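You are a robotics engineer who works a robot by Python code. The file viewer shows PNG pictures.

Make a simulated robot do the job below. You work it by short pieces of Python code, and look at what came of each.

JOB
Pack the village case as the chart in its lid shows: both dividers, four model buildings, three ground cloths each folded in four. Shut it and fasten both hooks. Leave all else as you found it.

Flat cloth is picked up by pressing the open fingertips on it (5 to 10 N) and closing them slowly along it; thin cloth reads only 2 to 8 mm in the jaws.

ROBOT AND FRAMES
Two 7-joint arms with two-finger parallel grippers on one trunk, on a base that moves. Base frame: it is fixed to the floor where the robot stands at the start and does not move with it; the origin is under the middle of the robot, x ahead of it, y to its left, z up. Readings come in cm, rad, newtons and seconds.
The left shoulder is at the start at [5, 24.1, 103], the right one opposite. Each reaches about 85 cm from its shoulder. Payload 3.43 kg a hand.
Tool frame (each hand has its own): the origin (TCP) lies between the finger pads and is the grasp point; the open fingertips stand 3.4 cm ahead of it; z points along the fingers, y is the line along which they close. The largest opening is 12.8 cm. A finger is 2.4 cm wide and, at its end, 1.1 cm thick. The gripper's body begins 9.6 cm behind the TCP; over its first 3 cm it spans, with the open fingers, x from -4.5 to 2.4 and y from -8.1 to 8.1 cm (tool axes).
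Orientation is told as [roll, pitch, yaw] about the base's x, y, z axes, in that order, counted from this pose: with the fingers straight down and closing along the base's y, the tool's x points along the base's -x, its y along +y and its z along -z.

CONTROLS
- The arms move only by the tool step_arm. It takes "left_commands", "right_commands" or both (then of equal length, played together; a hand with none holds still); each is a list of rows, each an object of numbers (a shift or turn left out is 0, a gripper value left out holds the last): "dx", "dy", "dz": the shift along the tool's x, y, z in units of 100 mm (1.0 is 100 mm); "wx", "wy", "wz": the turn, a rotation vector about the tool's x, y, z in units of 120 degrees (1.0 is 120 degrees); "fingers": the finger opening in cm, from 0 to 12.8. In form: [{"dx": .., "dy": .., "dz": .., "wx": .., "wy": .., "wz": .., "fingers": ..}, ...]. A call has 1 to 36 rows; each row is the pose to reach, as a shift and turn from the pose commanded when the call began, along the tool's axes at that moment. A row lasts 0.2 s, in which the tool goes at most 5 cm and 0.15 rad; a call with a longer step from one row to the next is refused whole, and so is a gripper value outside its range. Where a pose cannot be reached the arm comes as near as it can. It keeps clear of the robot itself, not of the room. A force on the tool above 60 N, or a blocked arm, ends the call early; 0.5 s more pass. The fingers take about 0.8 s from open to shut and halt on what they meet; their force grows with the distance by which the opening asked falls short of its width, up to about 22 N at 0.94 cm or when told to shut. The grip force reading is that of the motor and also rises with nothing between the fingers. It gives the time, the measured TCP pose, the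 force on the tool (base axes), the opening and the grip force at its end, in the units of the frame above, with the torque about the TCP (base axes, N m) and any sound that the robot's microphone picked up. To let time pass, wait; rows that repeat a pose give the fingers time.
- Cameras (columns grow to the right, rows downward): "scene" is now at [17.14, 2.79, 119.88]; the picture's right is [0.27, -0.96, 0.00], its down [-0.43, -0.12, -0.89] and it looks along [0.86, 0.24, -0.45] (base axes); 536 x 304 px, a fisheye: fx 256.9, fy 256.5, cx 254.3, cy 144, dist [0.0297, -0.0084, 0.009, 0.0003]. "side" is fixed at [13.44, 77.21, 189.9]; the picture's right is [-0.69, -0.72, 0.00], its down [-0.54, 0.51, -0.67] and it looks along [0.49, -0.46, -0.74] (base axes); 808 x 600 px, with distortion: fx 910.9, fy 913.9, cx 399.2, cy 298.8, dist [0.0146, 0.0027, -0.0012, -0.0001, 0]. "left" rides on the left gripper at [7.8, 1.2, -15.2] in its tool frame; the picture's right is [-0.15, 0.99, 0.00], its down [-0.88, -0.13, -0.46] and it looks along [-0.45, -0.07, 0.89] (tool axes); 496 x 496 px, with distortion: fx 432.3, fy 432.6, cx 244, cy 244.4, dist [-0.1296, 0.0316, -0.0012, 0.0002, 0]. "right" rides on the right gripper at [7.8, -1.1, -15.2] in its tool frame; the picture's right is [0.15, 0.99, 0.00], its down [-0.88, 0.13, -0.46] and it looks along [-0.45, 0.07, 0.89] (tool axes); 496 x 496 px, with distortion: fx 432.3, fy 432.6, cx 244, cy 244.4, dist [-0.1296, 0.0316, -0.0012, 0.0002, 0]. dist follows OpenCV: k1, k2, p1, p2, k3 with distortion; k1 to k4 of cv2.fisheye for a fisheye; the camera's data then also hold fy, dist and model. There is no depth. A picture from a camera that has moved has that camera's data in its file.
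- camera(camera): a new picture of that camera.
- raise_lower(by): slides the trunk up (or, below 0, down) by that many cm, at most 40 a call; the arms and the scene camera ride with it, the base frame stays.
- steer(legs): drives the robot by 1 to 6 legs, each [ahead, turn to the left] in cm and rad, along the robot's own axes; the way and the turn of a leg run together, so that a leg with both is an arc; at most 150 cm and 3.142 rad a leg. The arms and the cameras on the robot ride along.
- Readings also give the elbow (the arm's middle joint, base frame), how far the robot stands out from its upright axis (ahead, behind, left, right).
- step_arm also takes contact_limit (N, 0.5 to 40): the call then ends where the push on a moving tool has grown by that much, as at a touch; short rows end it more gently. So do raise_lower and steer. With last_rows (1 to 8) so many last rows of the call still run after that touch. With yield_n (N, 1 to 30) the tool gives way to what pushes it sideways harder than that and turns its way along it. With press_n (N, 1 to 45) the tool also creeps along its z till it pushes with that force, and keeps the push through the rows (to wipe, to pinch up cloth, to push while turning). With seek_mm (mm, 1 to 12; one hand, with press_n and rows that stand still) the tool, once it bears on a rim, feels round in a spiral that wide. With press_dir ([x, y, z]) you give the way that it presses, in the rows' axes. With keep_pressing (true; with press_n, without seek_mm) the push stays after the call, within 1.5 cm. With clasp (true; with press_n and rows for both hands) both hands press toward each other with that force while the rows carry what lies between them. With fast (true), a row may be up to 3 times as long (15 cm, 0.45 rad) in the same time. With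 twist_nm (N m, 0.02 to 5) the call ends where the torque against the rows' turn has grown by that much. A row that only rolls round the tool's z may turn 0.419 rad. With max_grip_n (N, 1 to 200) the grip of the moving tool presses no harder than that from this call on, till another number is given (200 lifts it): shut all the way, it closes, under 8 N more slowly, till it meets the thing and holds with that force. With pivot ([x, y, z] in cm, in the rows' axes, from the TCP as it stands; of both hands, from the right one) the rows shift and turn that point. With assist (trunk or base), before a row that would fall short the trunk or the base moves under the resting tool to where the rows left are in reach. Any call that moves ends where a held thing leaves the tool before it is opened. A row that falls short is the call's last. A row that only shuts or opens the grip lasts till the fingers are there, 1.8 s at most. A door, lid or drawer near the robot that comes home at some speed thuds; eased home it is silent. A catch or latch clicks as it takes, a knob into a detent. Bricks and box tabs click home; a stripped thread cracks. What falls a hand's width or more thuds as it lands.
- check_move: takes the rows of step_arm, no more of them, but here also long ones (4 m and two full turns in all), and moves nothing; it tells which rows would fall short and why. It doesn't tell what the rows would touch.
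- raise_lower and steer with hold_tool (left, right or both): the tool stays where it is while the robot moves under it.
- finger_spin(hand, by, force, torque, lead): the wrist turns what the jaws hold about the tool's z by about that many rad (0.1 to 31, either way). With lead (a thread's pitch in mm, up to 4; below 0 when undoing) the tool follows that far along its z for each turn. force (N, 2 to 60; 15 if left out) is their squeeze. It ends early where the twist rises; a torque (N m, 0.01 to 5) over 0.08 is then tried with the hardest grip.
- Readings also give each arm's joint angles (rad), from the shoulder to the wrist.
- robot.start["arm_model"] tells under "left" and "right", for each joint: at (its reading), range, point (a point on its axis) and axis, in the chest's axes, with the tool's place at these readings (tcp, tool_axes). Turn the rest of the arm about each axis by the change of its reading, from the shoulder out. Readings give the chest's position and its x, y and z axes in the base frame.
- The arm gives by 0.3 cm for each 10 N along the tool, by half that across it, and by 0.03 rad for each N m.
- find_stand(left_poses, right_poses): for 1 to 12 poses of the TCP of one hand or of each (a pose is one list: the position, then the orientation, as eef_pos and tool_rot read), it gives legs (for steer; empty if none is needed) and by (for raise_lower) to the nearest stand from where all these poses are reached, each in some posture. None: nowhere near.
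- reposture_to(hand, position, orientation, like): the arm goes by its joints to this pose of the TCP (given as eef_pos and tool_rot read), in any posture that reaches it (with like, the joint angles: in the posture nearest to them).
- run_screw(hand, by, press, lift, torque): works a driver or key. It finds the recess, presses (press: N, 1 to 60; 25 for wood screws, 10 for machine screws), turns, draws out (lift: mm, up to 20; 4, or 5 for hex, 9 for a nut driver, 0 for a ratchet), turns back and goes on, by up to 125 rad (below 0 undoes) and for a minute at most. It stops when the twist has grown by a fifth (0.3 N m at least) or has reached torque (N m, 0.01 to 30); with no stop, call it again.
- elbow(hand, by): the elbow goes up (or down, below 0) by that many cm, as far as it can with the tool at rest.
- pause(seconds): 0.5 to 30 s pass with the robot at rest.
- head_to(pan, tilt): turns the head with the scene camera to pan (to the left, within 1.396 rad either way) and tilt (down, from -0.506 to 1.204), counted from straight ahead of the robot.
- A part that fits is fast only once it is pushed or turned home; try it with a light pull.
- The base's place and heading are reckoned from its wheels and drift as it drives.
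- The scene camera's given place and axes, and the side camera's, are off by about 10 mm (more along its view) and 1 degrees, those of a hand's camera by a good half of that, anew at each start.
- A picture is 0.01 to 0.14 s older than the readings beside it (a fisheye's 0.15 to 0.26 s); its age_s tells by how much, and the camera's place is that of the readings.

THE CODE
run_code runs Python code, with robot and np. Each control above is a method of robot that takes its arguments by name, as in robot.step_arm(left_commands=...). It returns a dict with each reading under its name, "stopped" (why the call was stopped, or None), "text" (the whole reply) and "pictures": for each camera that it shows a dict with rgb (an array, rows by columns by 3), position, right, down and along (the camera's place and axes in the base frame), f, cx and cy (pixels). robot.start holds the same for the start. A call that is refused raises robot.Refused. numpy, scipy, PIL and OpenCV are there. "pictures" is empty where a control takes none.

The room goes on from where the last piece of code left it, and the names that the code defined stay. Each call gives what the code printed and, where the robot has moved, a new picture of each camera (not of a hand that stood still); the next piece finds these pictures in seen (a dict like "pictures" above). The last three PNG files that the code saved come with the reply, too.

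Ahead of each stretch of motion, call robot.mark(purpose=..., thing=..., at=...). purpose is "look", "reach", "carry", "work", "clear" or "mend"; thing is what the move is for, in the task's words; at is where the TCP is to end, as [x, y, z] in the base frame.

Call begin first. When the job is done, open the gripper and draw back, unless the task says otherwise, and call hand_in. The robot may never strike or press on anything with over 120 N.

Request:
begin()

```text
The code runs in /workdir/runs/start0.
t: 0.0
left_eef_pos: [39.89, 31.59, 104.91]
left_tool_rot: [0.002, -0.002, 0.009]
left_contact_force: [0.0, 0.0, 0.0]
left_wrist_torque: [0.0, 0.0, 0.0]
left_width: 12.82
left_grip_force: 0.0
left_joint angles: [-0.335, 2.33, 0.702, 1.674, 2.304, -1.691, 0.555]
left_elbow: [13.8, 45.7, 123.5]
right_eef_pos: [43.73, -5.08, 111.45]
right_tool_rot: [0.002, 0.0, 0.0]
right_contact_force: [0.0, 0.0, 0.0]
right_wrist_torque: [0.0, 0.0, 0.0]
right_width: 12.82
right_grip_force: 0.1
right_joint angles: [2.56, 0.108, -2.121, 1.126, -0.55, 1.738, -2.323]
right_elbow: [22.9, -25.8, 128.3]
trunk travel left (down, up): [-20.1, 20.0]
robot x, y, heading: [-0.09, 0.04, 0.002]
stands out: [48.0, 28.0, 53.0, 33.0]
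chest position: [-0.0, -0.0, 103.0]
chest axes: [[1.0, 0.0, 0.0], [0.0, 1.0, 0.0], [0.0, 0.0, 1.0]]
head pan, tilt: [0.269, 0.466]
at 0 s; pictures: scene, right, left, side
```

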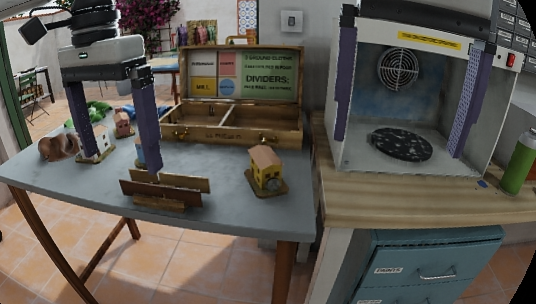

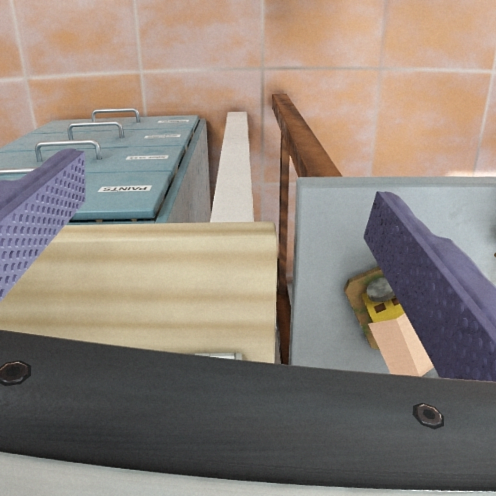

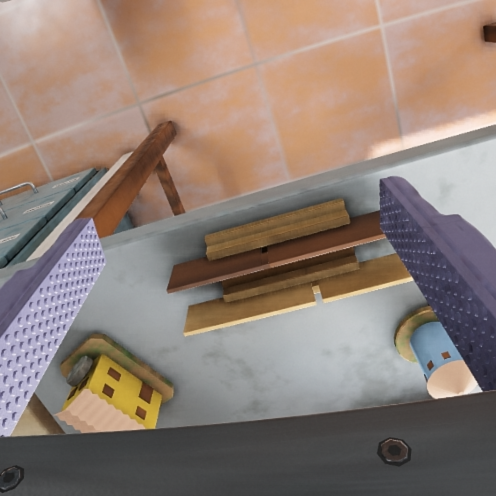

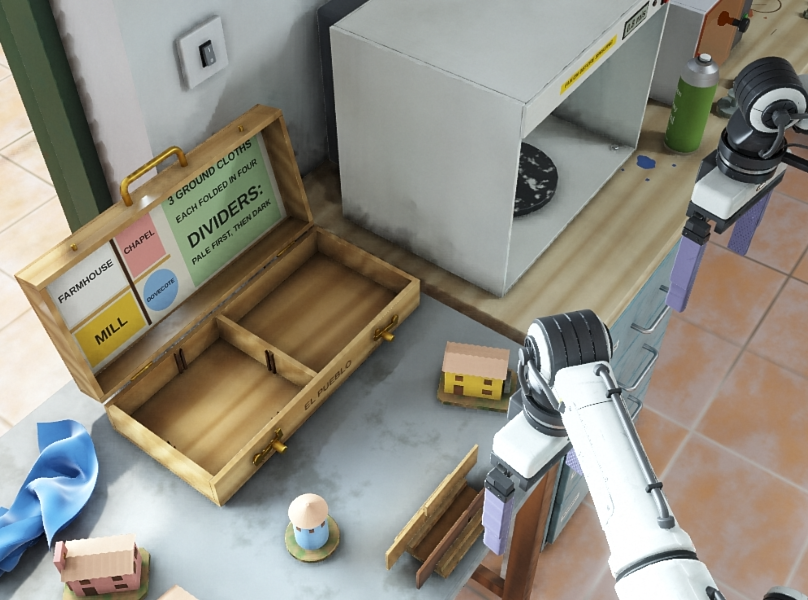

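```python
import numpy as np, cv2, json
from PIL import Image
s=robot.start
print(s.keys())
for k,v in s['pictures'].items():
    print(k,{a:(b if a!='rgb' else b.shape) for a,b in v.items()})
print(s['arm_model'])
print([m for m in dir(robot) if not m.startswith('_')])
def save(p,name,scale=2,box=None):
    im=p['rgb'] if isinstance(p,dict) else p
    if box: im=im[box[1]:box[3],box[0]:box[2]]
    im=cv2.resize(im,None,fx=scale,fy=scale,interpolation=cv2.INTER_CUBIC)
    Image.fromarray(im).save(name)
save(s['pictures']['scene'],'a.png',3)
save(s['pictures']['side'],'b.png',3,(0,80,450,520))
save(s['pictures']['left'],'c.png',2.5)
```

```text
dict_keys(['stopped', 'text', 't', 'left_eef_pos', 'left_tool_rot', 'left_contact_force', 'left_wrist_torque', 'left_width', 'left_grip_force', 'left_joint angles', 'left_elbow', 'right_eef_pos', 'right_tool_rot', 'right_contact_force', 'right_wrist_torque', 'right_width', 'right_grip_force', 'right_joint angles', 'right_elbow', 'trunk travel left (down, up)', 'robot x, y, heading', 'stands out', 'chest position', 'chest axes', 'head pan, tilt', 'pictures', 'arm_model'])
scene {'position': array([ 17.14,   2.79, 119.88]), 'right': array([ 0.2664, -0.9639,  0.    ]), 'down': array([-0.4326, -0.1195, -0.8936]), 'along': array([ 0.8613,  0.238 , -0.4488]), 'f': 256.9, 'cx': 254.3, 'cy': 144.0, 'fy': 256.5, 'dist': array([ 0.0297, -0.0084,  0.009 ,  0.0003]), 'model': 'fisheye', 'age_s': 0.161, 'rgb': (304, 536, 3)}
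right {'position': array([ 35.98,  -6.18, 126.78]), 'right': array([-1.473e-01,  9.891e-01,  8.000e-04]), 'down': array([0.8795, 0.1307, 0.4576]), 'along': array([ 0.4525,  0.0681, -0.8892]), 'f': 432.3, 'cx': 244.0, 'cy': 244.4, 'fy': 432.6, 'dist': array([-0.1296,  0.0316, -0.0012,  0.0002,  0.    ]), 'model': 'radial', 'age_s': 0.046, 'rgb': (496, 496, 3)}
left {'position': array([ 32.14,  32.57, 120.12]), 'right': array([0.1368, 0.9906, 0.0016]), 'down': array([ 0.8801, -0.1223,  0.4587]), 'along': array([ 0.4546, -0.0614, -0.8886]), 'f': 432.3, 'cx': 244.0, 'cy': 244.4, 'fy': 432.6, 'dist': array([-0.1296,  0.0316, -0.0012,  0.0002,  0.    ]), 'model': 'radial', 'age_s': 0.037, 'rgb': (496, 496, 3)}
side {'position': array([ 13.44,  77.21, 189.9 ]), 'right': array([-0.6887, -0.725 ,  0.    ]), 'down': array([-0.538 ,  0.5111, -0.6703]), 'along': array([ 0.486 , -0.4617, -0.7421]), 'f': 910.9, 'cx': 399.2, 'cy': 298.8, 'fy': 913.9, 'dist': array([ 0.0146,  0.0027, -0.0012, -0.0001,  0.    ]), 'model': 'radial', 'age_s': 0.024, 'rgb': (600, 808, 3)}
{'left': {'at': [-0.33563, 2.32984, 0.70127, 1.67464, 2.30401, -1.69175, 0.55554], 'range': [[-1.15192, 2.96706], [-0.40143, 2.56563], [-2.56563, 2.56563], [0.03491, 2.51327], [-2.86234, 2.86234], [-2.00713, 2.00713], [-3.00197, 3.00197]], 'point': [[5.0, 17.68, 0.0], [5.0, 24.12, 0.0], [7.11, 30.86, 6.04], [13.78, 45.72, 20.53], [22.54, 42.11, 23.03], [39.83, 31.56, 25.52], [39.84, 31.57, 20.02]], 'axis': [[0.0, -1.0, 0.0], [0.9442, 0.0, -0.3293], [-0.2266, -0.7255, -0.6498], [0.4267, 0.5258, -0.7358], [-0.8473, 0.5168, -0.122], [-0.5205, -0.8539, -0.0025], [-0.0025, -0.0014, 1.0]], 'slides': [False, False, False, False, False, False, False], 'tcp': [39.89, 31.6, 1.92], 'tool_axes': [[-1.0, -0.0081, -0.0025], [-0.0081, 1.0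, 0.0013], [0.0025, 0.0014, -1.0]]}, 'right': {'at': [2.5597, 0.10769, -2.12005, 1.12521, -0.55013, 1.73817, -2.32391], 'range': [[-1.15192, 2.96706], [-0.40143, 2.56563], [-2.56563, 2.56563], [0.03491, 2.51327], [-2.86234, 2.86234], [-2.00713, 2.00713], [-3.00197, 3.00197]], 'point': [[5.0, -17.67, 0.0], [5.0, -24.11, 0.0], [10.08, -25.11, 7.72], [22.91, -25.75, 25.33], [29.95, -19.77, 28.62], [43.71, -5.11, 32.05], [43.72, -5.1, 26.55]], 'axis': [[0.0, -1.0, 0.0], [0.8354, 0.0, -0.5496], [0.5464, -0.1074, 0.8306], [-0.6817, 0.5191, 0.5156], [0.6745, 0.7188, 0.1682], [-0.7293, 0.6842, 0.0003], [0.0008, 0.0014, -1.0]], 'slides': [False, False, False, False, False, False, False], 'tcp': [43.73, -5.08, 8.45], 'tool_axes': [[-1.0, 0.0004, -0.0008], [0.0004, 1.0, 0.0014], [0.0008, 0.0014, -1.0]]}}
['Refused', 'start']
at 0 s; pictures: a.png, b.png, c.png
```

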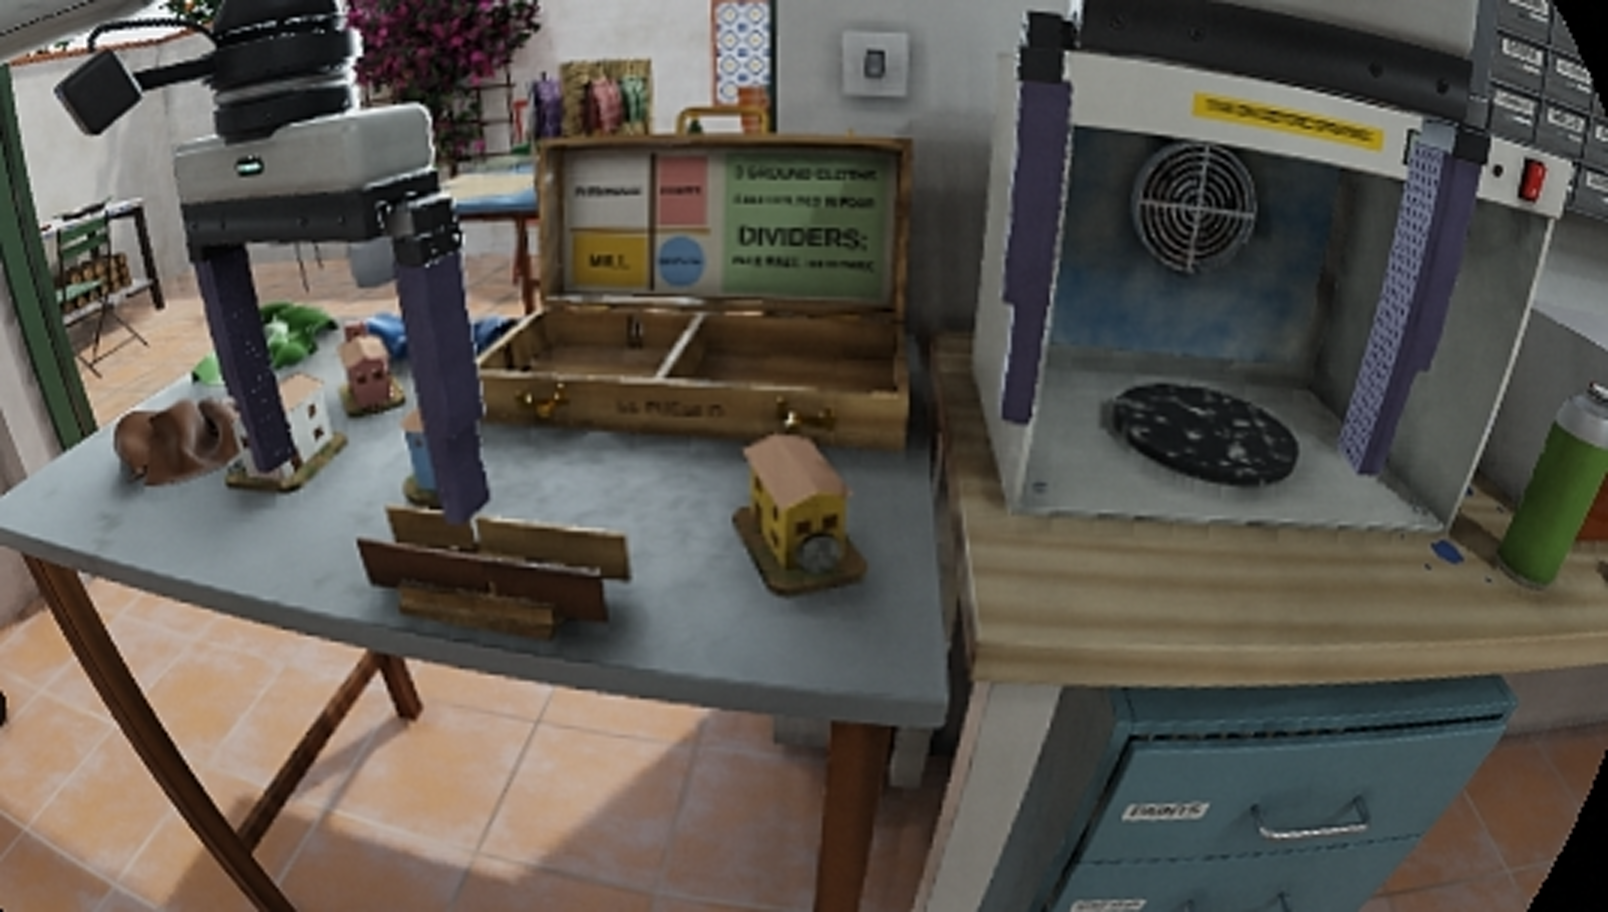

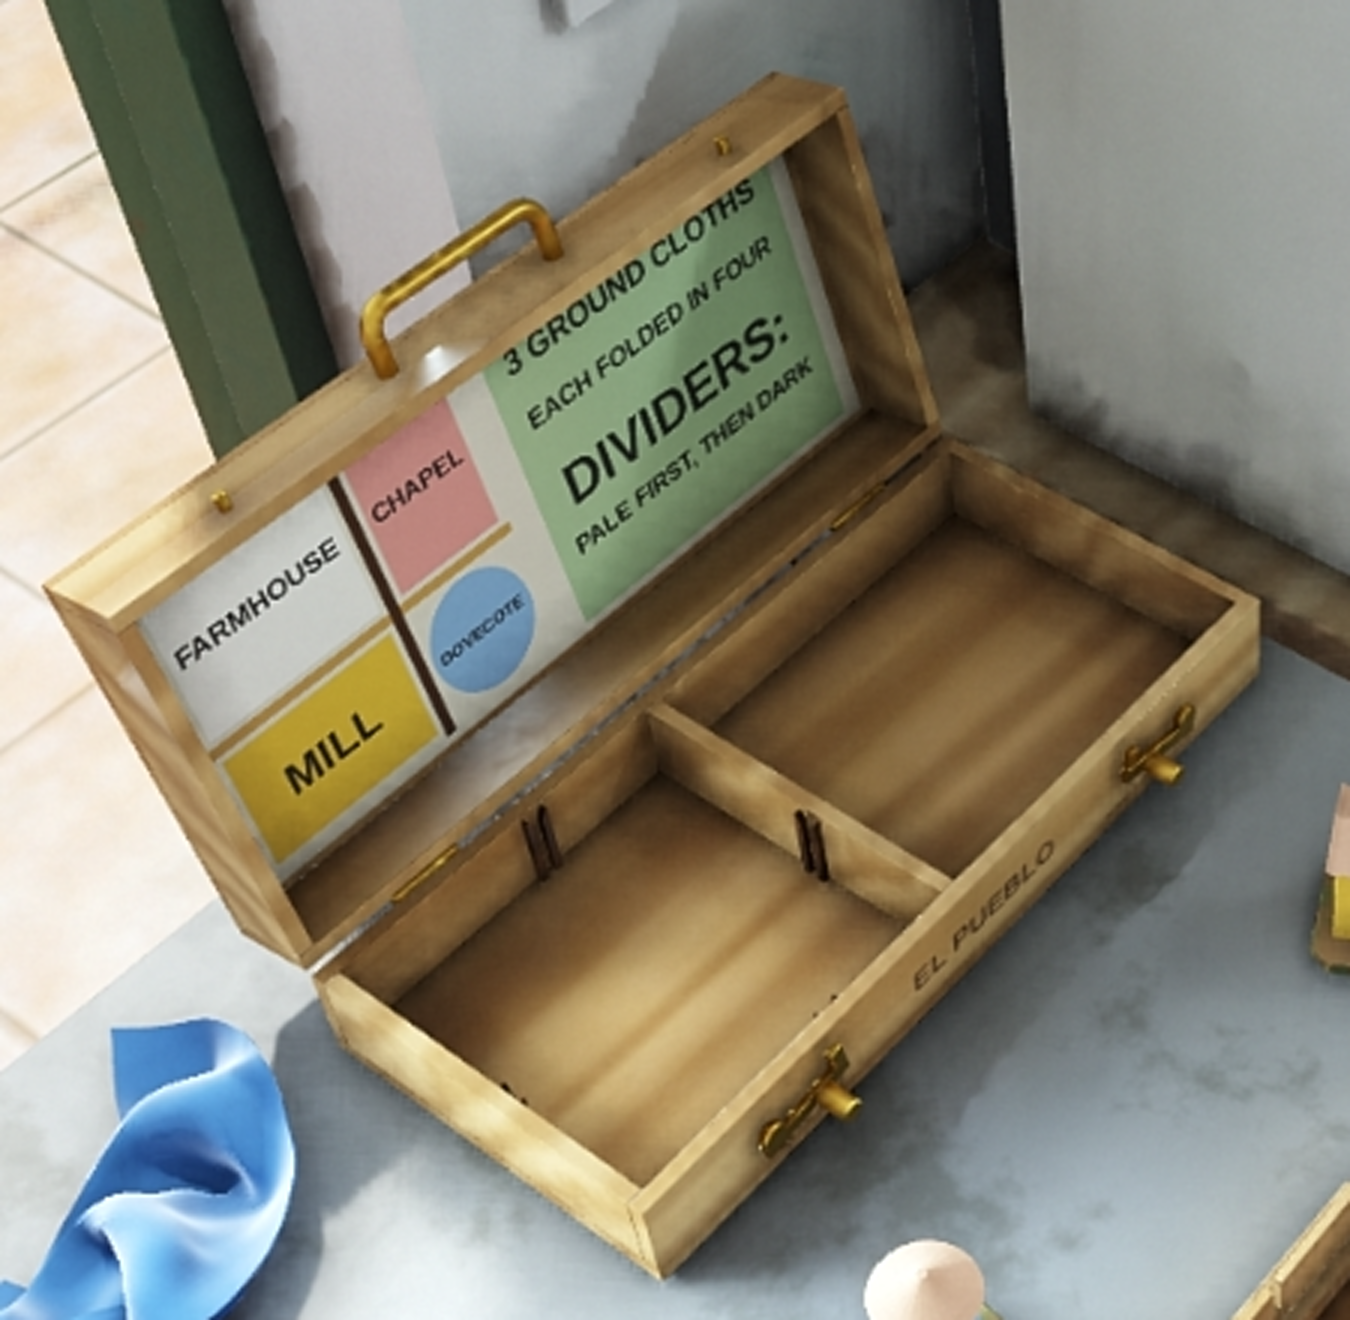

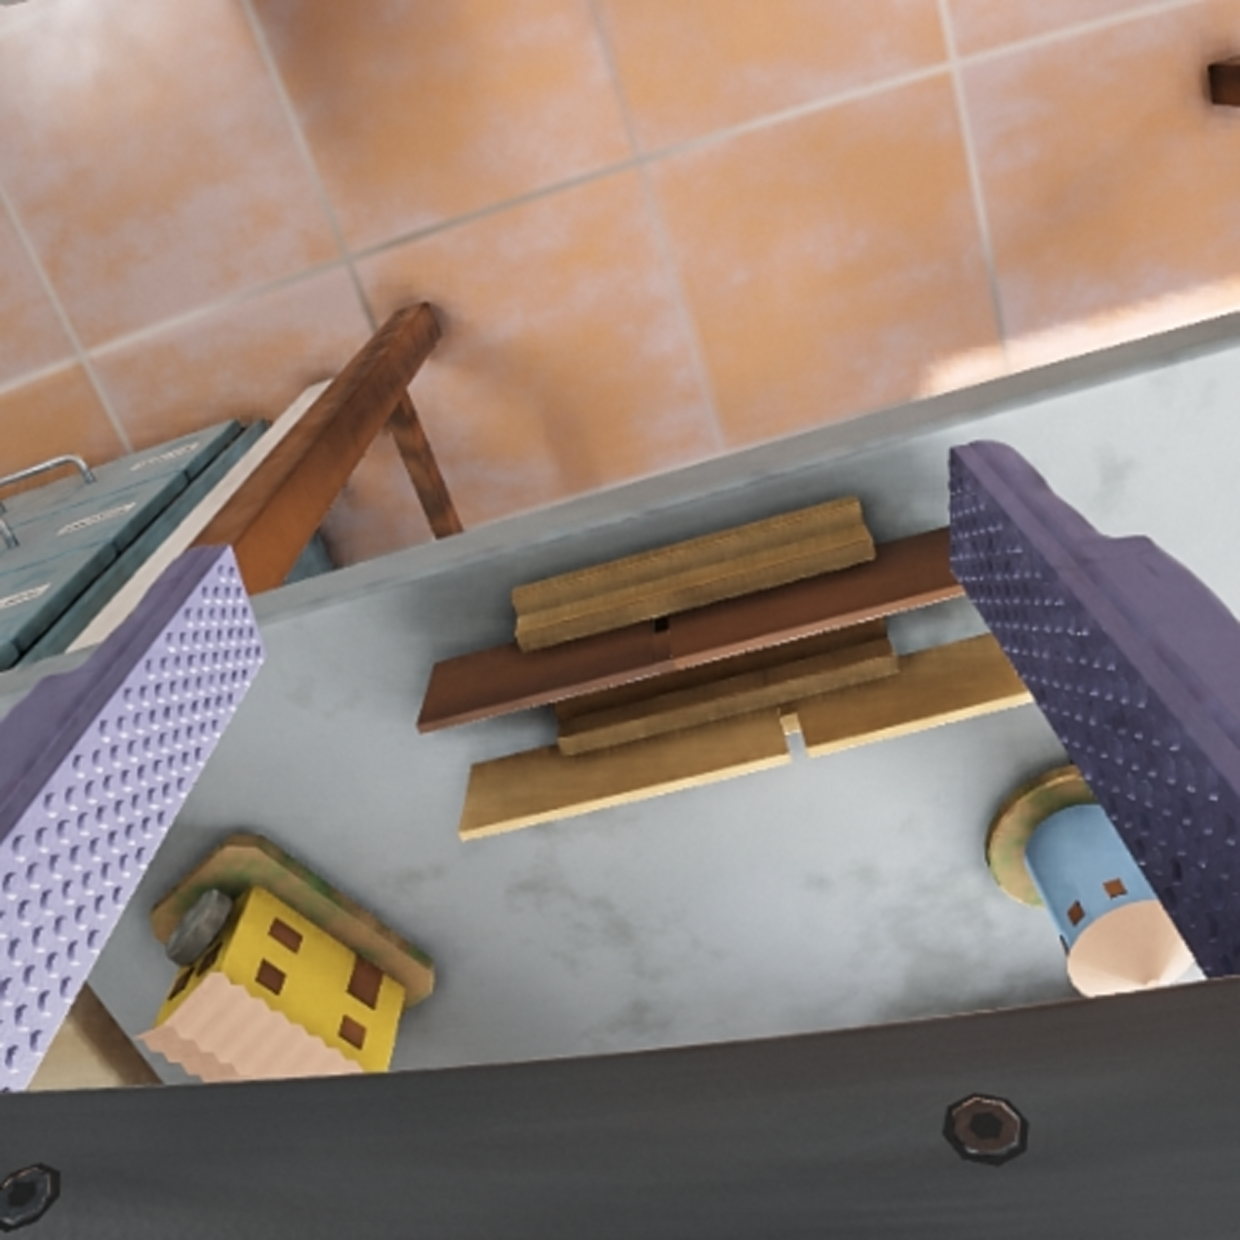

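```python
from scipy.spatial.transform import Rotation as Rot
from scipy.optimize import least_squares
def K(p): return np.array([[p['f'],0,p['cx']],[0,p['fy'],p['cy']],[0,0,1.]])
def CR(p): return np.array([p['right'],p['down'],p['along']])
def ray(p,u,v):
    pt=np.array([[[u,v]]],float)
    if p['model']=='fisheye': q=cv2.fisheye.undistortPoints(pt,K(p),np.array(p['dist'],float))[0,0]
    else: q=cv2.undistortPointsIter(pt,K(p),np.array(p['dist'],float),None,None,(3,50,1e-9))[0,0]
    d=CR(p).T@np.array([q[0],q[1],1.]); return d/np.linalg.norm(d)
def proj(p,X):
    X=np.atleast_2d(np.array(X,float)); c=(X-p['position'])@CR(p).T
    if p['model']=='fisheye':
        r=np.hypot(c[:,0],c[:,1]); th=np.arctan2(r,c[:,2]); k=p['dist']
        td=th*(1+k[0]*th**2+k[1]*th**4+k[2]*th**6+k[3]*th**8)
        s=td/np.maximum(r,1e-9)
        out=np.c_[p['f']*s*c[:,0]+p['cx'],p['fy']*s*c[:,1]+p['cy']]
    else:
        x=c[:,0]/c[:,2]; y=c[:,1]/c[:,2]; r2=x*x+y*y; k1,k2,p1,p2,k3=p['dist']
        f=1+k1*r2+k2*r2**2+k3*r2**3
        xd=x*f+2*p1*x*y+p2*(r2+2*x*x); yd=y*f+p1*(r2+2*y*y)+2*p2*x*y
        out=np.c_[p['f']*xd+p['cx'],p['fy']*yd+p['cy']]
        out[(c[:,2]<=0)|(r2>2.0)]=-1e4
    return out
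def onz(p,u,v,z):
    d=ray(p,u,v); t=(z-p['position'][2])/d[2]; return p['position']+t*d
def tri(obs):
    A=np.zeros((3,3)); b=np.zeros(3)
    for p,u,v in obs:
        d=ray(p,u,v); M=np.eye(3)-np.outer(d,d); A+=M; b+=M@p['position']
    X=np.linalg.solve(A,b)
    res=[np.linalg.norm(np.cross(X-p['position'],ray(p,u,v))) for p,u,v in obs]
    return X.round(2),np.round(res,2)
P0=s['pictures']; sc=P0['scene']; sd=P0['side']; lf=P0['left']; rt=P0['right']
def B(u,v): return (sd,u/3-1/3,v/3+80-1/3)
def A(u,v): return (sc,u/3-1/3,v/3-1/3)
def C(u,v): return (lf,u/2.5-.3,v/2.5-.3)
print('front right top',tri([B(1260,597),A(909,397)]))
print('front right bot',tri([B(1258,668),A(905,450)]))
print('back right top',tri([B(945,440),A(905,315)]))
print('back left top',tri([B(318,978),A(540,310)]))
print('lid top L',tri([B(120,630),A(541,143)]))
print('lid top R',tri([B(848,105),A(912,143)]))
print('part front',tri([B(950,890),A(660,378)]))
print('pale right top',tri([C(462,838),A(627,537),(sd,476,445)]))
print('dark right top',tri([C(419,731),A(601,575)]))
print('dove apex',tri([C(1150,985),(sd,308,504)]))
print('table corner',tri([(rt,298,180),A(946,706)]))
save(sd,'a.png',3,(250,300,600,600))
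save(sd,'b.png',3,(0,380,350,600))
```

```text
front right top (array([80.84,  8.22, 90.54]), array([1.93, 1.93]))
front right bot (array([81.06,  8.14, 84.97]), array([1.94, 1.94]))
back right top (array([100.87,  11.53,  91.16]), array([2.99, 2.99]))
back left top (array([94.27, 54.89, 90.56]), array([2.7, 2.7]))
lid top L (array([ 98.7 ,  55.46, 110.6 ]), array([2.79, 2.79]))
lid top R (array([105.18,  12.06, 110.47]), array([2.77, 2.77]))
part front (array([77.97, 31.49, 90.67]), array([2.26, 2.26]))
pale right top (array([55.33, 24.01, 89.74]), array([0.51, 1.25, 1.68]))
dark right top (array([51.52, 23.31, 90.  ]), array([0.38, 0.38]))
dove apex (array([60.58, 47.31, 94.82]), array([0.97, 0.97]))
table corner (array([48.24,  0.82, 87.99]), array([0.01, 0.01]))
at 0 s; pictures: a.png, b.png
```

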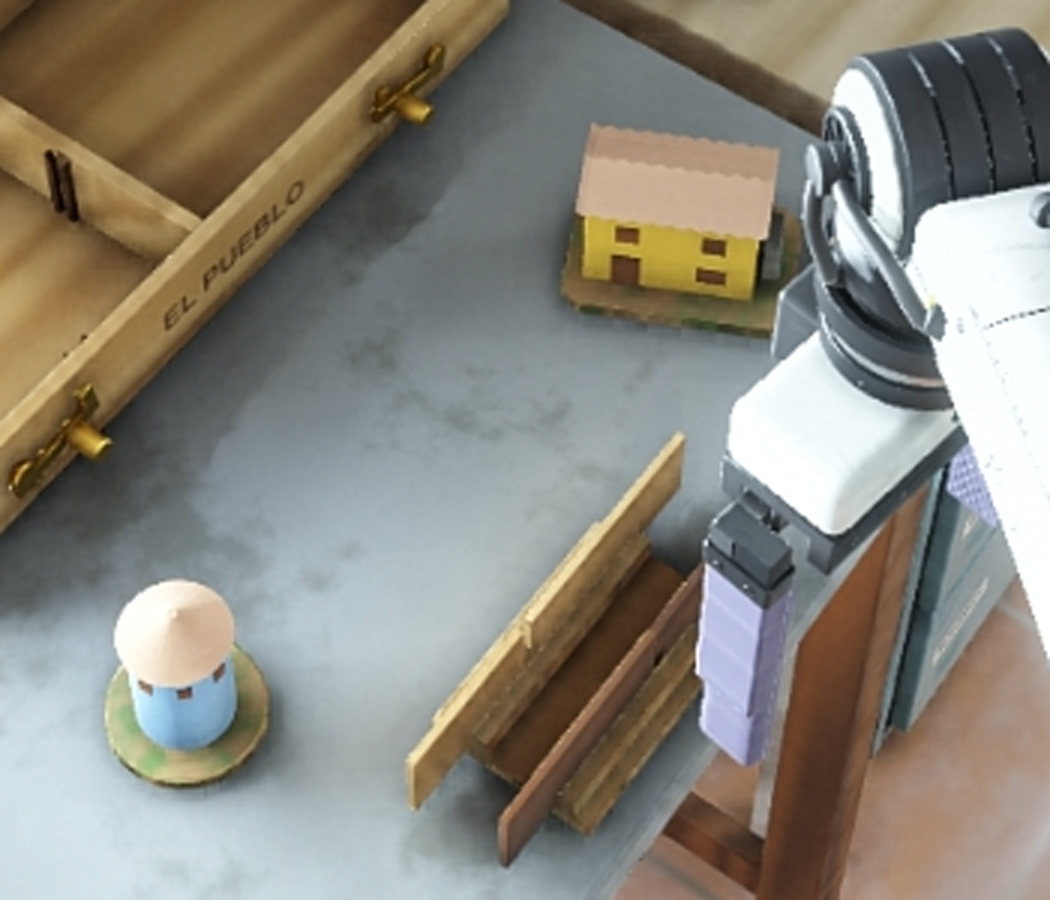

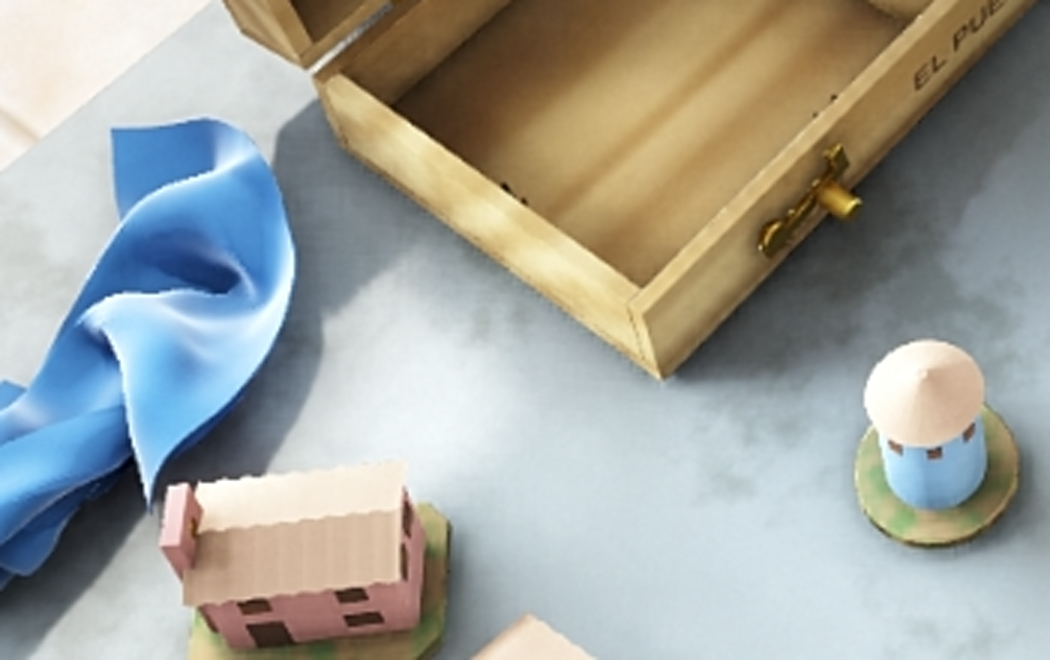

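```python
import pickle
LOG=[('start',P0)]
robot.mark(purpose='look',thing='ground cloths and table',at=[39.9,31.6,104.9])
r=robot.head_to(pan=0.85,tilt=0.55)
print(r['text'])
p=robot.camera(camera='scene')['pictures']['scene']; sc1=p
save(p,'a.png',3)
```

```text
t: 1.4
left_eef_pos: [39.89, 31.59, 104.92]
left_tool_rot: [0.002, -0.002, 0.009]
left_contact_force: [0.0, 0.1, -0.1]
left_wrist_torque: [-0.02, 0.01, 0.0]
left_width: 12.82
left_grip_force: 0.0
left_joint angles: [-0.335, 2.33, 0.702, 1.674, 2.304, -1.691, 0.555]
left_elbow: [13.8, 45.7, 123.5]
right_eef_pos: [43.73, -5.08, 111.45]
right_tool_rot: [0.002, 0.0, 0.0]
right_contact_force: [0.1, 0.1, 0.0]
right_wrist_torque: [-0.04, 0.03, -0.01]
right_width: 12.82
right_grip_force: 0.2
right_joint angles: [2.56, 0.108, -2.121, 1.126, -0.55, 1.738, -2.323]
right_elbow: [22.9, -25.7, 128.3]
trunk travel left (down, up): [-20.1, 20.0]
robot x, y, heading: [-0.09, 0.04, 0.002]
stands out: [48.0, 28.0, 53.0, 33.0]
chest position: [-0.0, -0.0, 103.0]
chest axes: [[1.0, 0.0, 0.0], [0.0, 1.0, 0.0], [0.0, 0.0, 1.0]]
head pan, tilt: [0.85, 0.548]
at 1 s; pictures: scene, side, a.png
```

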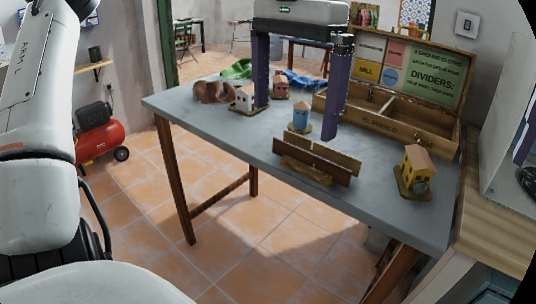

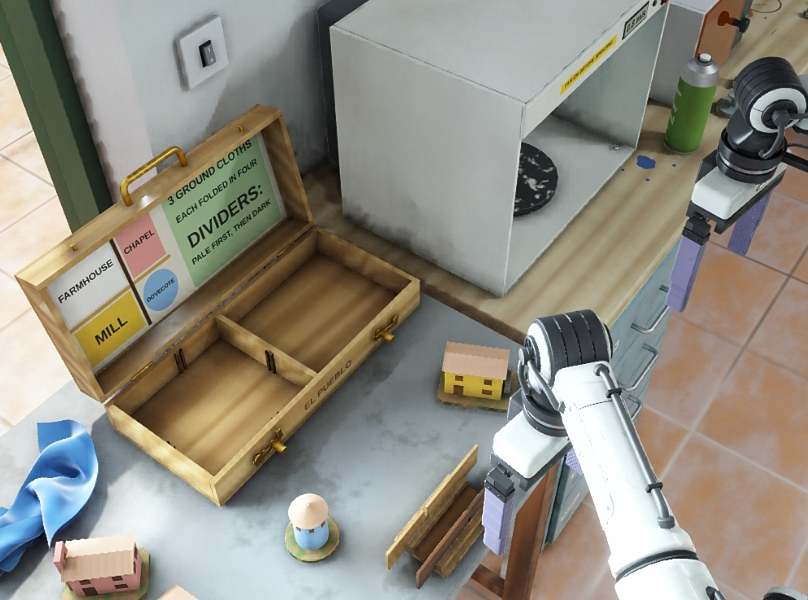

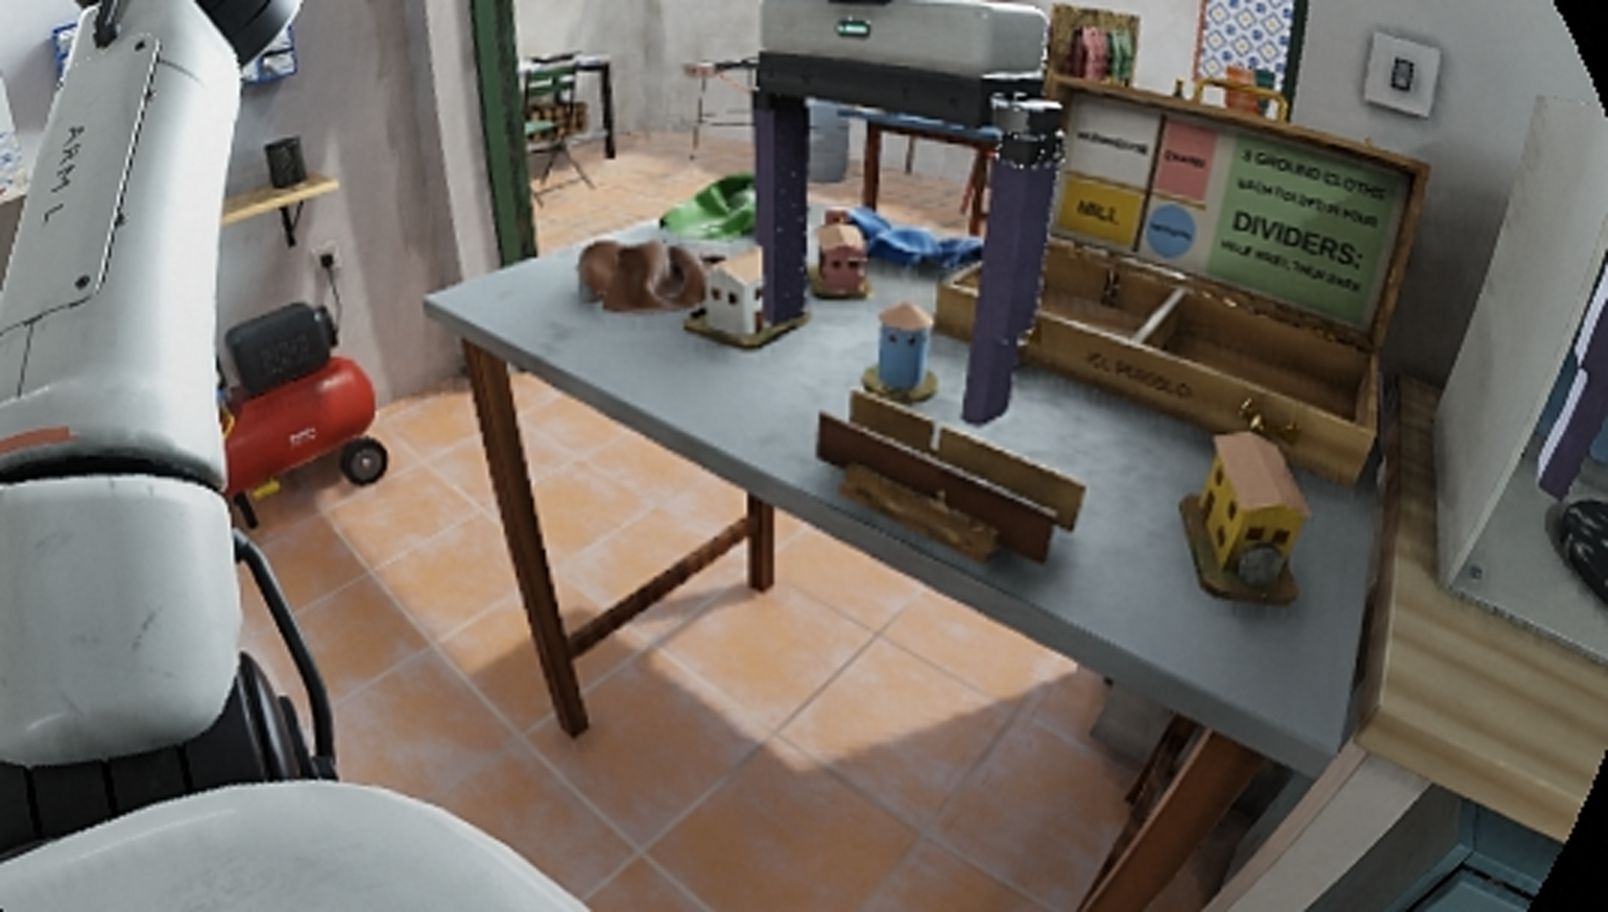

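```python
def A1(u,v): return (sc1,u/3-1/3,v/3-1/3)
for z in (85,86,87):
    print(z)
    for n,o in dict(FL=A1(425,297),FR=A1(1340,750),FR0=A(946,700),FRr=(rt,298,183),edgeL=C(1239,345),edgeR=C(262,620),brown=A1(640,300),farm=A1(745,345),chapel=A1(840,296),green=A1(715,235),blue=A1(920,262),back=(sd,0,437),back2=(sd,72,380)).items():
        print('  ',n,onz(*o,z).round(1))
print('legs',onz(*A1(573,735),0),onz(*A1(760,590),0),onz(*C(425,305),0),onz(rt,280,94,0),onz(rt,237,112,0))
m=s['arm_model']['left']; pts=np.array(m['point'])
print(np.linalg.norm(pts[3]-pts[1]),np.linalg.norm(pts[5]-pts[3]),np.linalg.norm(pts[5]-pts[1]))
print(robot.find_stand(left_poses=[[92,45,92,0,0,0]],right_poses=[[92,20,92,0,0,0]]))
```

```text
85
   FL [ 39.7 104.9  85. ]
   FR [52.3  0.4 85. ]
   FR0 [51.7  0.7 85. ]
   FRr [49.5  1.4 85. ]
   edgeL [43.  52.7 85. ]
   edgeR [48.7 17.2 85. ]
   brown [59.7 82.6 85. ]
   farm [60.7 64.1 85. ]
   chapel [78.6 67.4 85. ]
   green [83.1 97.8 85. ]
   blue [97.  69.5 85. ]
   back [101.2  68.8  85. ]
   back2 [103.1  56.7  85. ]
86
   FL [ 38.9 102.1  86. ]
   FR [51.2  0.6 86. ]
   FR0 [50.7  0.8 86. ]
   FRr [49.2  1.2 86. ]
   edgeL [42.7 52.1 86. ]
   edgeR [48.2 17.7 86. ]
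   brown [58.3 80.4 86. ]
   farm [59.3 62.5 86. ]
   chapel [76.7 65.7 86. ]
   green [81.  95.1 86. ]
   blue [94.5 67.7 86. ]
   back [100.4  68.9  86. ]
   back2 [102.2  56.9  86. ]
87
   FL [38.2 99.2 87. ]
   FR [50.1  0.8 87. ]
   FR0 [49.7  0.8 87. ]
   FRr [48.8  1.1 87. ]
   edgeL [42.3 51.5 87. ]
   edgeR [47.7 18.1 87. ]
   brown [57.  78.2 87. ]
   farm [58.  60.8 87. ]
   chapel [74.8 63.9 87. ]
   green [79.  92.5 87. ]
   blue [92.1 65.9 87. ]
   back [99.5 68.9 87. ]
   back2 [101.4  57.1  87. ]
legs [4.34450131e+01 9.57963820e+01 1.42108547e-14] [ 97.07517389 103.79378165   0.        ] [53.06492344  9.16552972  0.        ] [51.61223166  6.56334896  0.        ] [ 5.84539263e+01 -4.77407077e+00 -1.42108547e-14]
31.066530221445714 30.066729120408155 43.81498487960483
{'stopped': None, 'text': 'legs: None\nby: None', 'legs': None, 'by': None, 'pictures': {}}
at 1 s; pictures: scene, side
```

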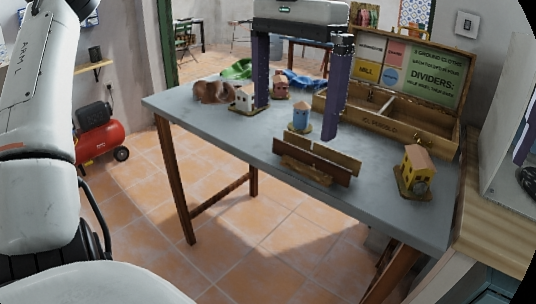

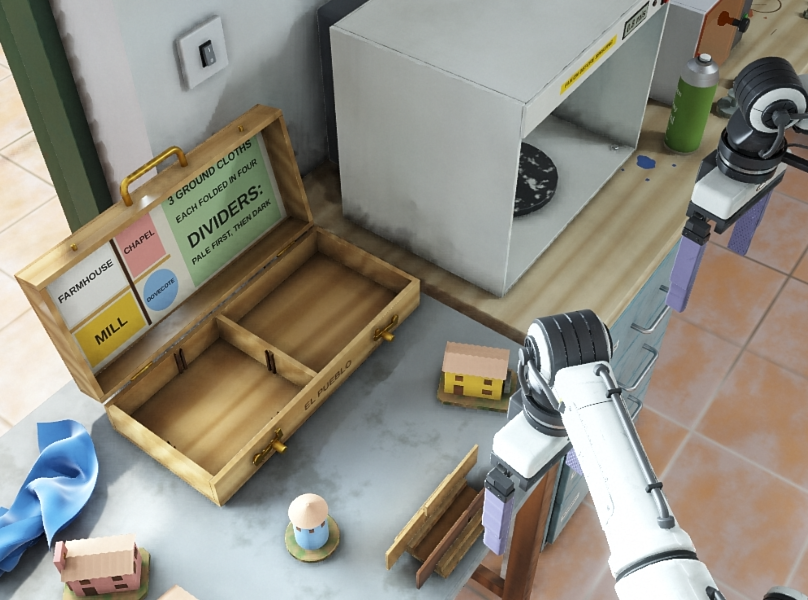

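```python
robot.mark(purpose='look',thing='floor and base before driving to the table',at=[39.9,31.6,104.9])
r=robot.head_to(pan=0.3,tilt=1.2)
p=robot.camera(camera='scene')['pictures']['scene']; sc2=p
print({a:b for a,b in p.items() if a!='rgb'})
save(p,'a.png',3)
```

```text
{'position': array([ 12.89,   1.81, 113.49]), 'right': array([ 0.2948, -0.9556,  0.    ]), 'down': array([-0.89  , -0.2745, -0.3641]), 'along': array([ 0.3479,  0.1073, -0.9314]), 'f': 256.9, 'cx': 254.3, 'cy': 144.0, 'fy': 256.5, 'dist': array([ 0.0297, -0.0084,  0.009 ,  0.0003]), 'model': 'fisheye', 'age_s': 0.16}
at 3 s; pictures: scene, side, a.png
```

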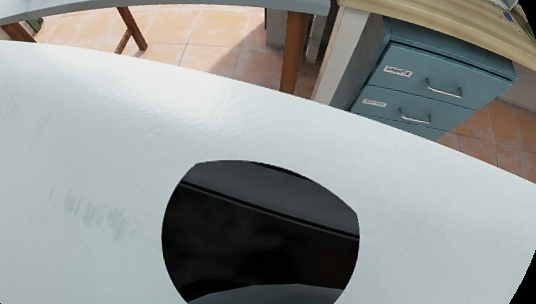

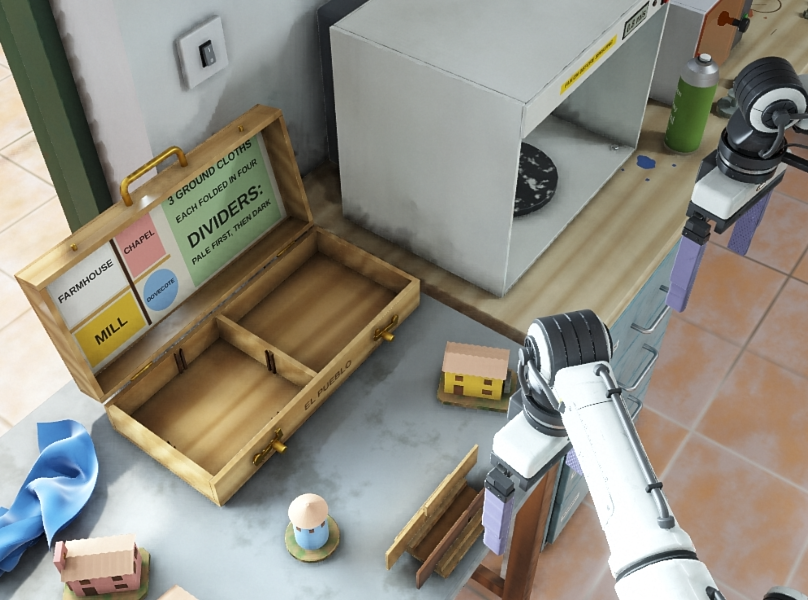

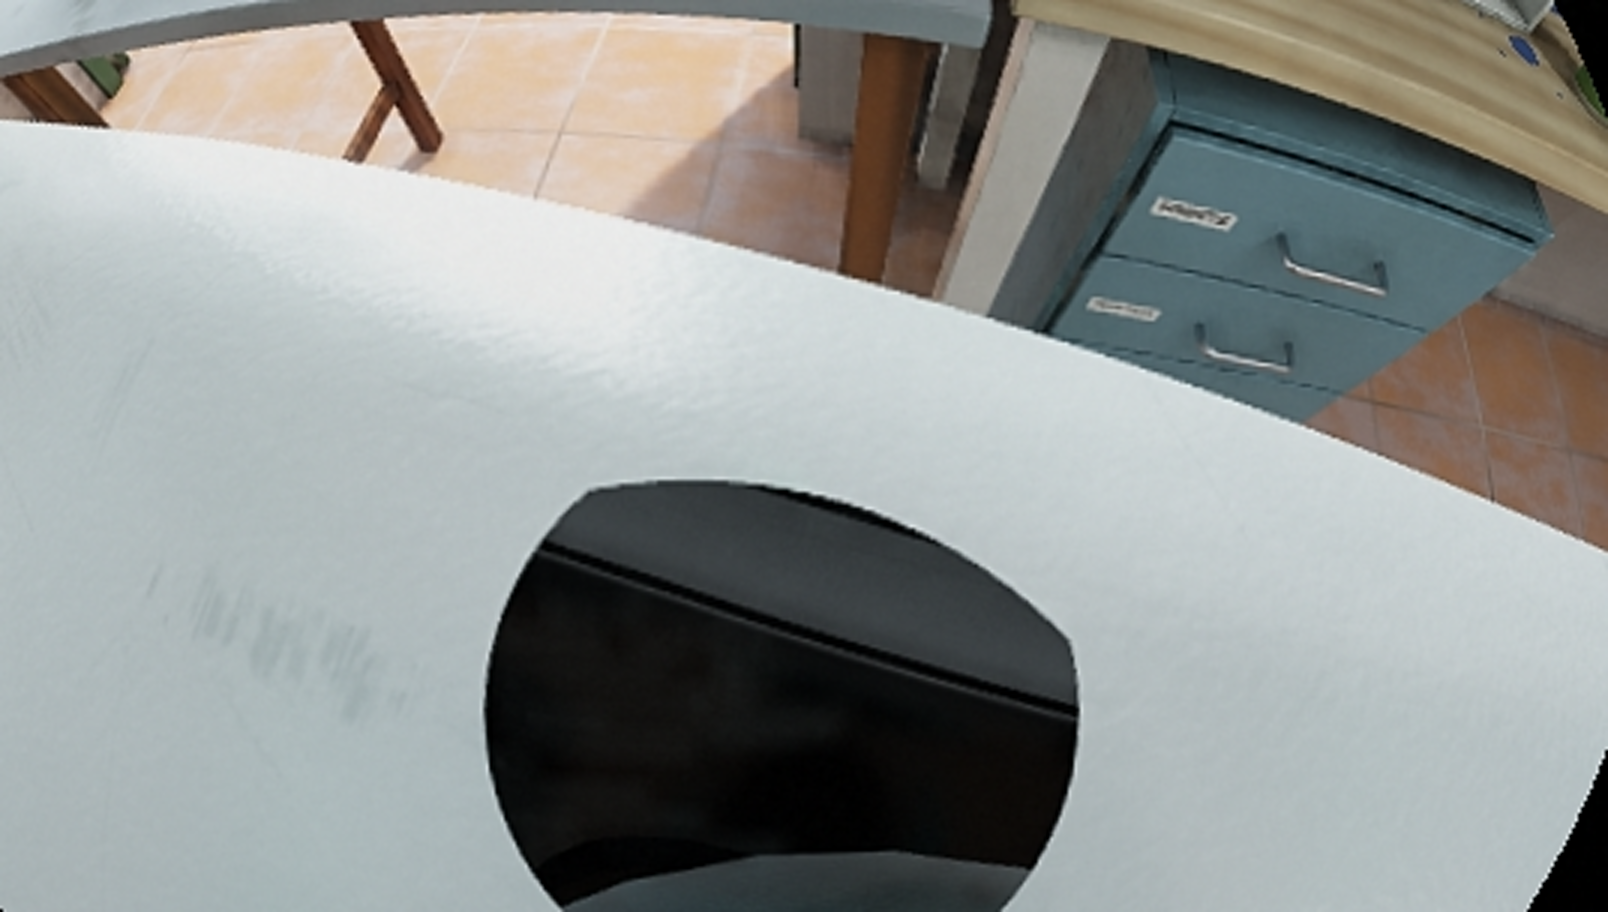

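```python
robot.mark(purpose='reach',thing='working height over the table',at=[39.9,31.6,114.9])
r=robot.head_to(pan=0.0,tilt=0.8)
r=robot.raise_lower(by=10)
print(r['text'])
def cam(n): return robot.camera(camera=n)['pictures'][n]
def snap(tag,names=('scene','side','left','right')):
    d={n:cam(n) for n in names}; LOG.append((tag,d)); return d
P1=snap('raised')
save(P1['scene'],'a.png',3)
print({a:b for a,b in P1['scene'].items() if a!='rgb'})
```

```text
t: 5.9
left_eef_pos: [39.9, 31.62, 114.88]
left_tool_rot: [0.002, -0.002, 0.009]
left_contact_force: [-0.8, 0.2, -0.6]
left_wrist_torque: [0.02, -0.15, 0.02]
left_width: 12.82
left_grip_force: 0.0
left_joint angles: [-0.333, 2.33, 0.698, 1.676, 2.306, -1.691, 0.555]
left_elbow: [13.8, 45.7, 133.5]
right_eef_pos: [43.78, -5.1, 121.34]
right_tool_rot: [0.002, 0.0, -0.002]
right_contact_force: [-0.1, 0.5, -0.4]
right_wrist_torque: [-0.16, 0.17, -0.13]
right_width: 12.82
right_grip_force: 0.0
right_joint angles: [2.559, 0.108, -2.121, 1.127, -0.552, 1.737, -2.323]
right_elbow: [23.0, -25.8, 138.3]
trunk travel left (down, up): [-30.1, 10.0]
robot x, y, heading: [-0.09, 0.04, 0.002]
stands out: [49.0, 28.0, 53.0, 33.0]
chest position: [0.02, 0.01, 112.99]
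chest axes: [[1.0, 0.0, -0.0002], [0.0, 1.0, -0.0001], [0.0002, 0.0001, 1.0]]
head pan, tilt: [0.002, 0.798]
{'position': array([1.6160e+01, 2.0000e-02, 1.2658e+02]), 'right': array([ 1.4e-03, -1.0e+00,  1.0e-04]), 'down': array([-0.7161, -0.0011, -0.698 ]), 'along': array([ 0.698 ,  0.001 , -0.7161]), 'f': 256.9, 'cx': 254.3, 'cy': 144.0, 'fy': 256.5, 'dist': array([ 0.0297, -0.0084,  0.009 ,  0.0003]), 'model': 'fisheye', 'age_s': 0.179}
at 6 s; pictures: scene, right, left, side, a.png
```

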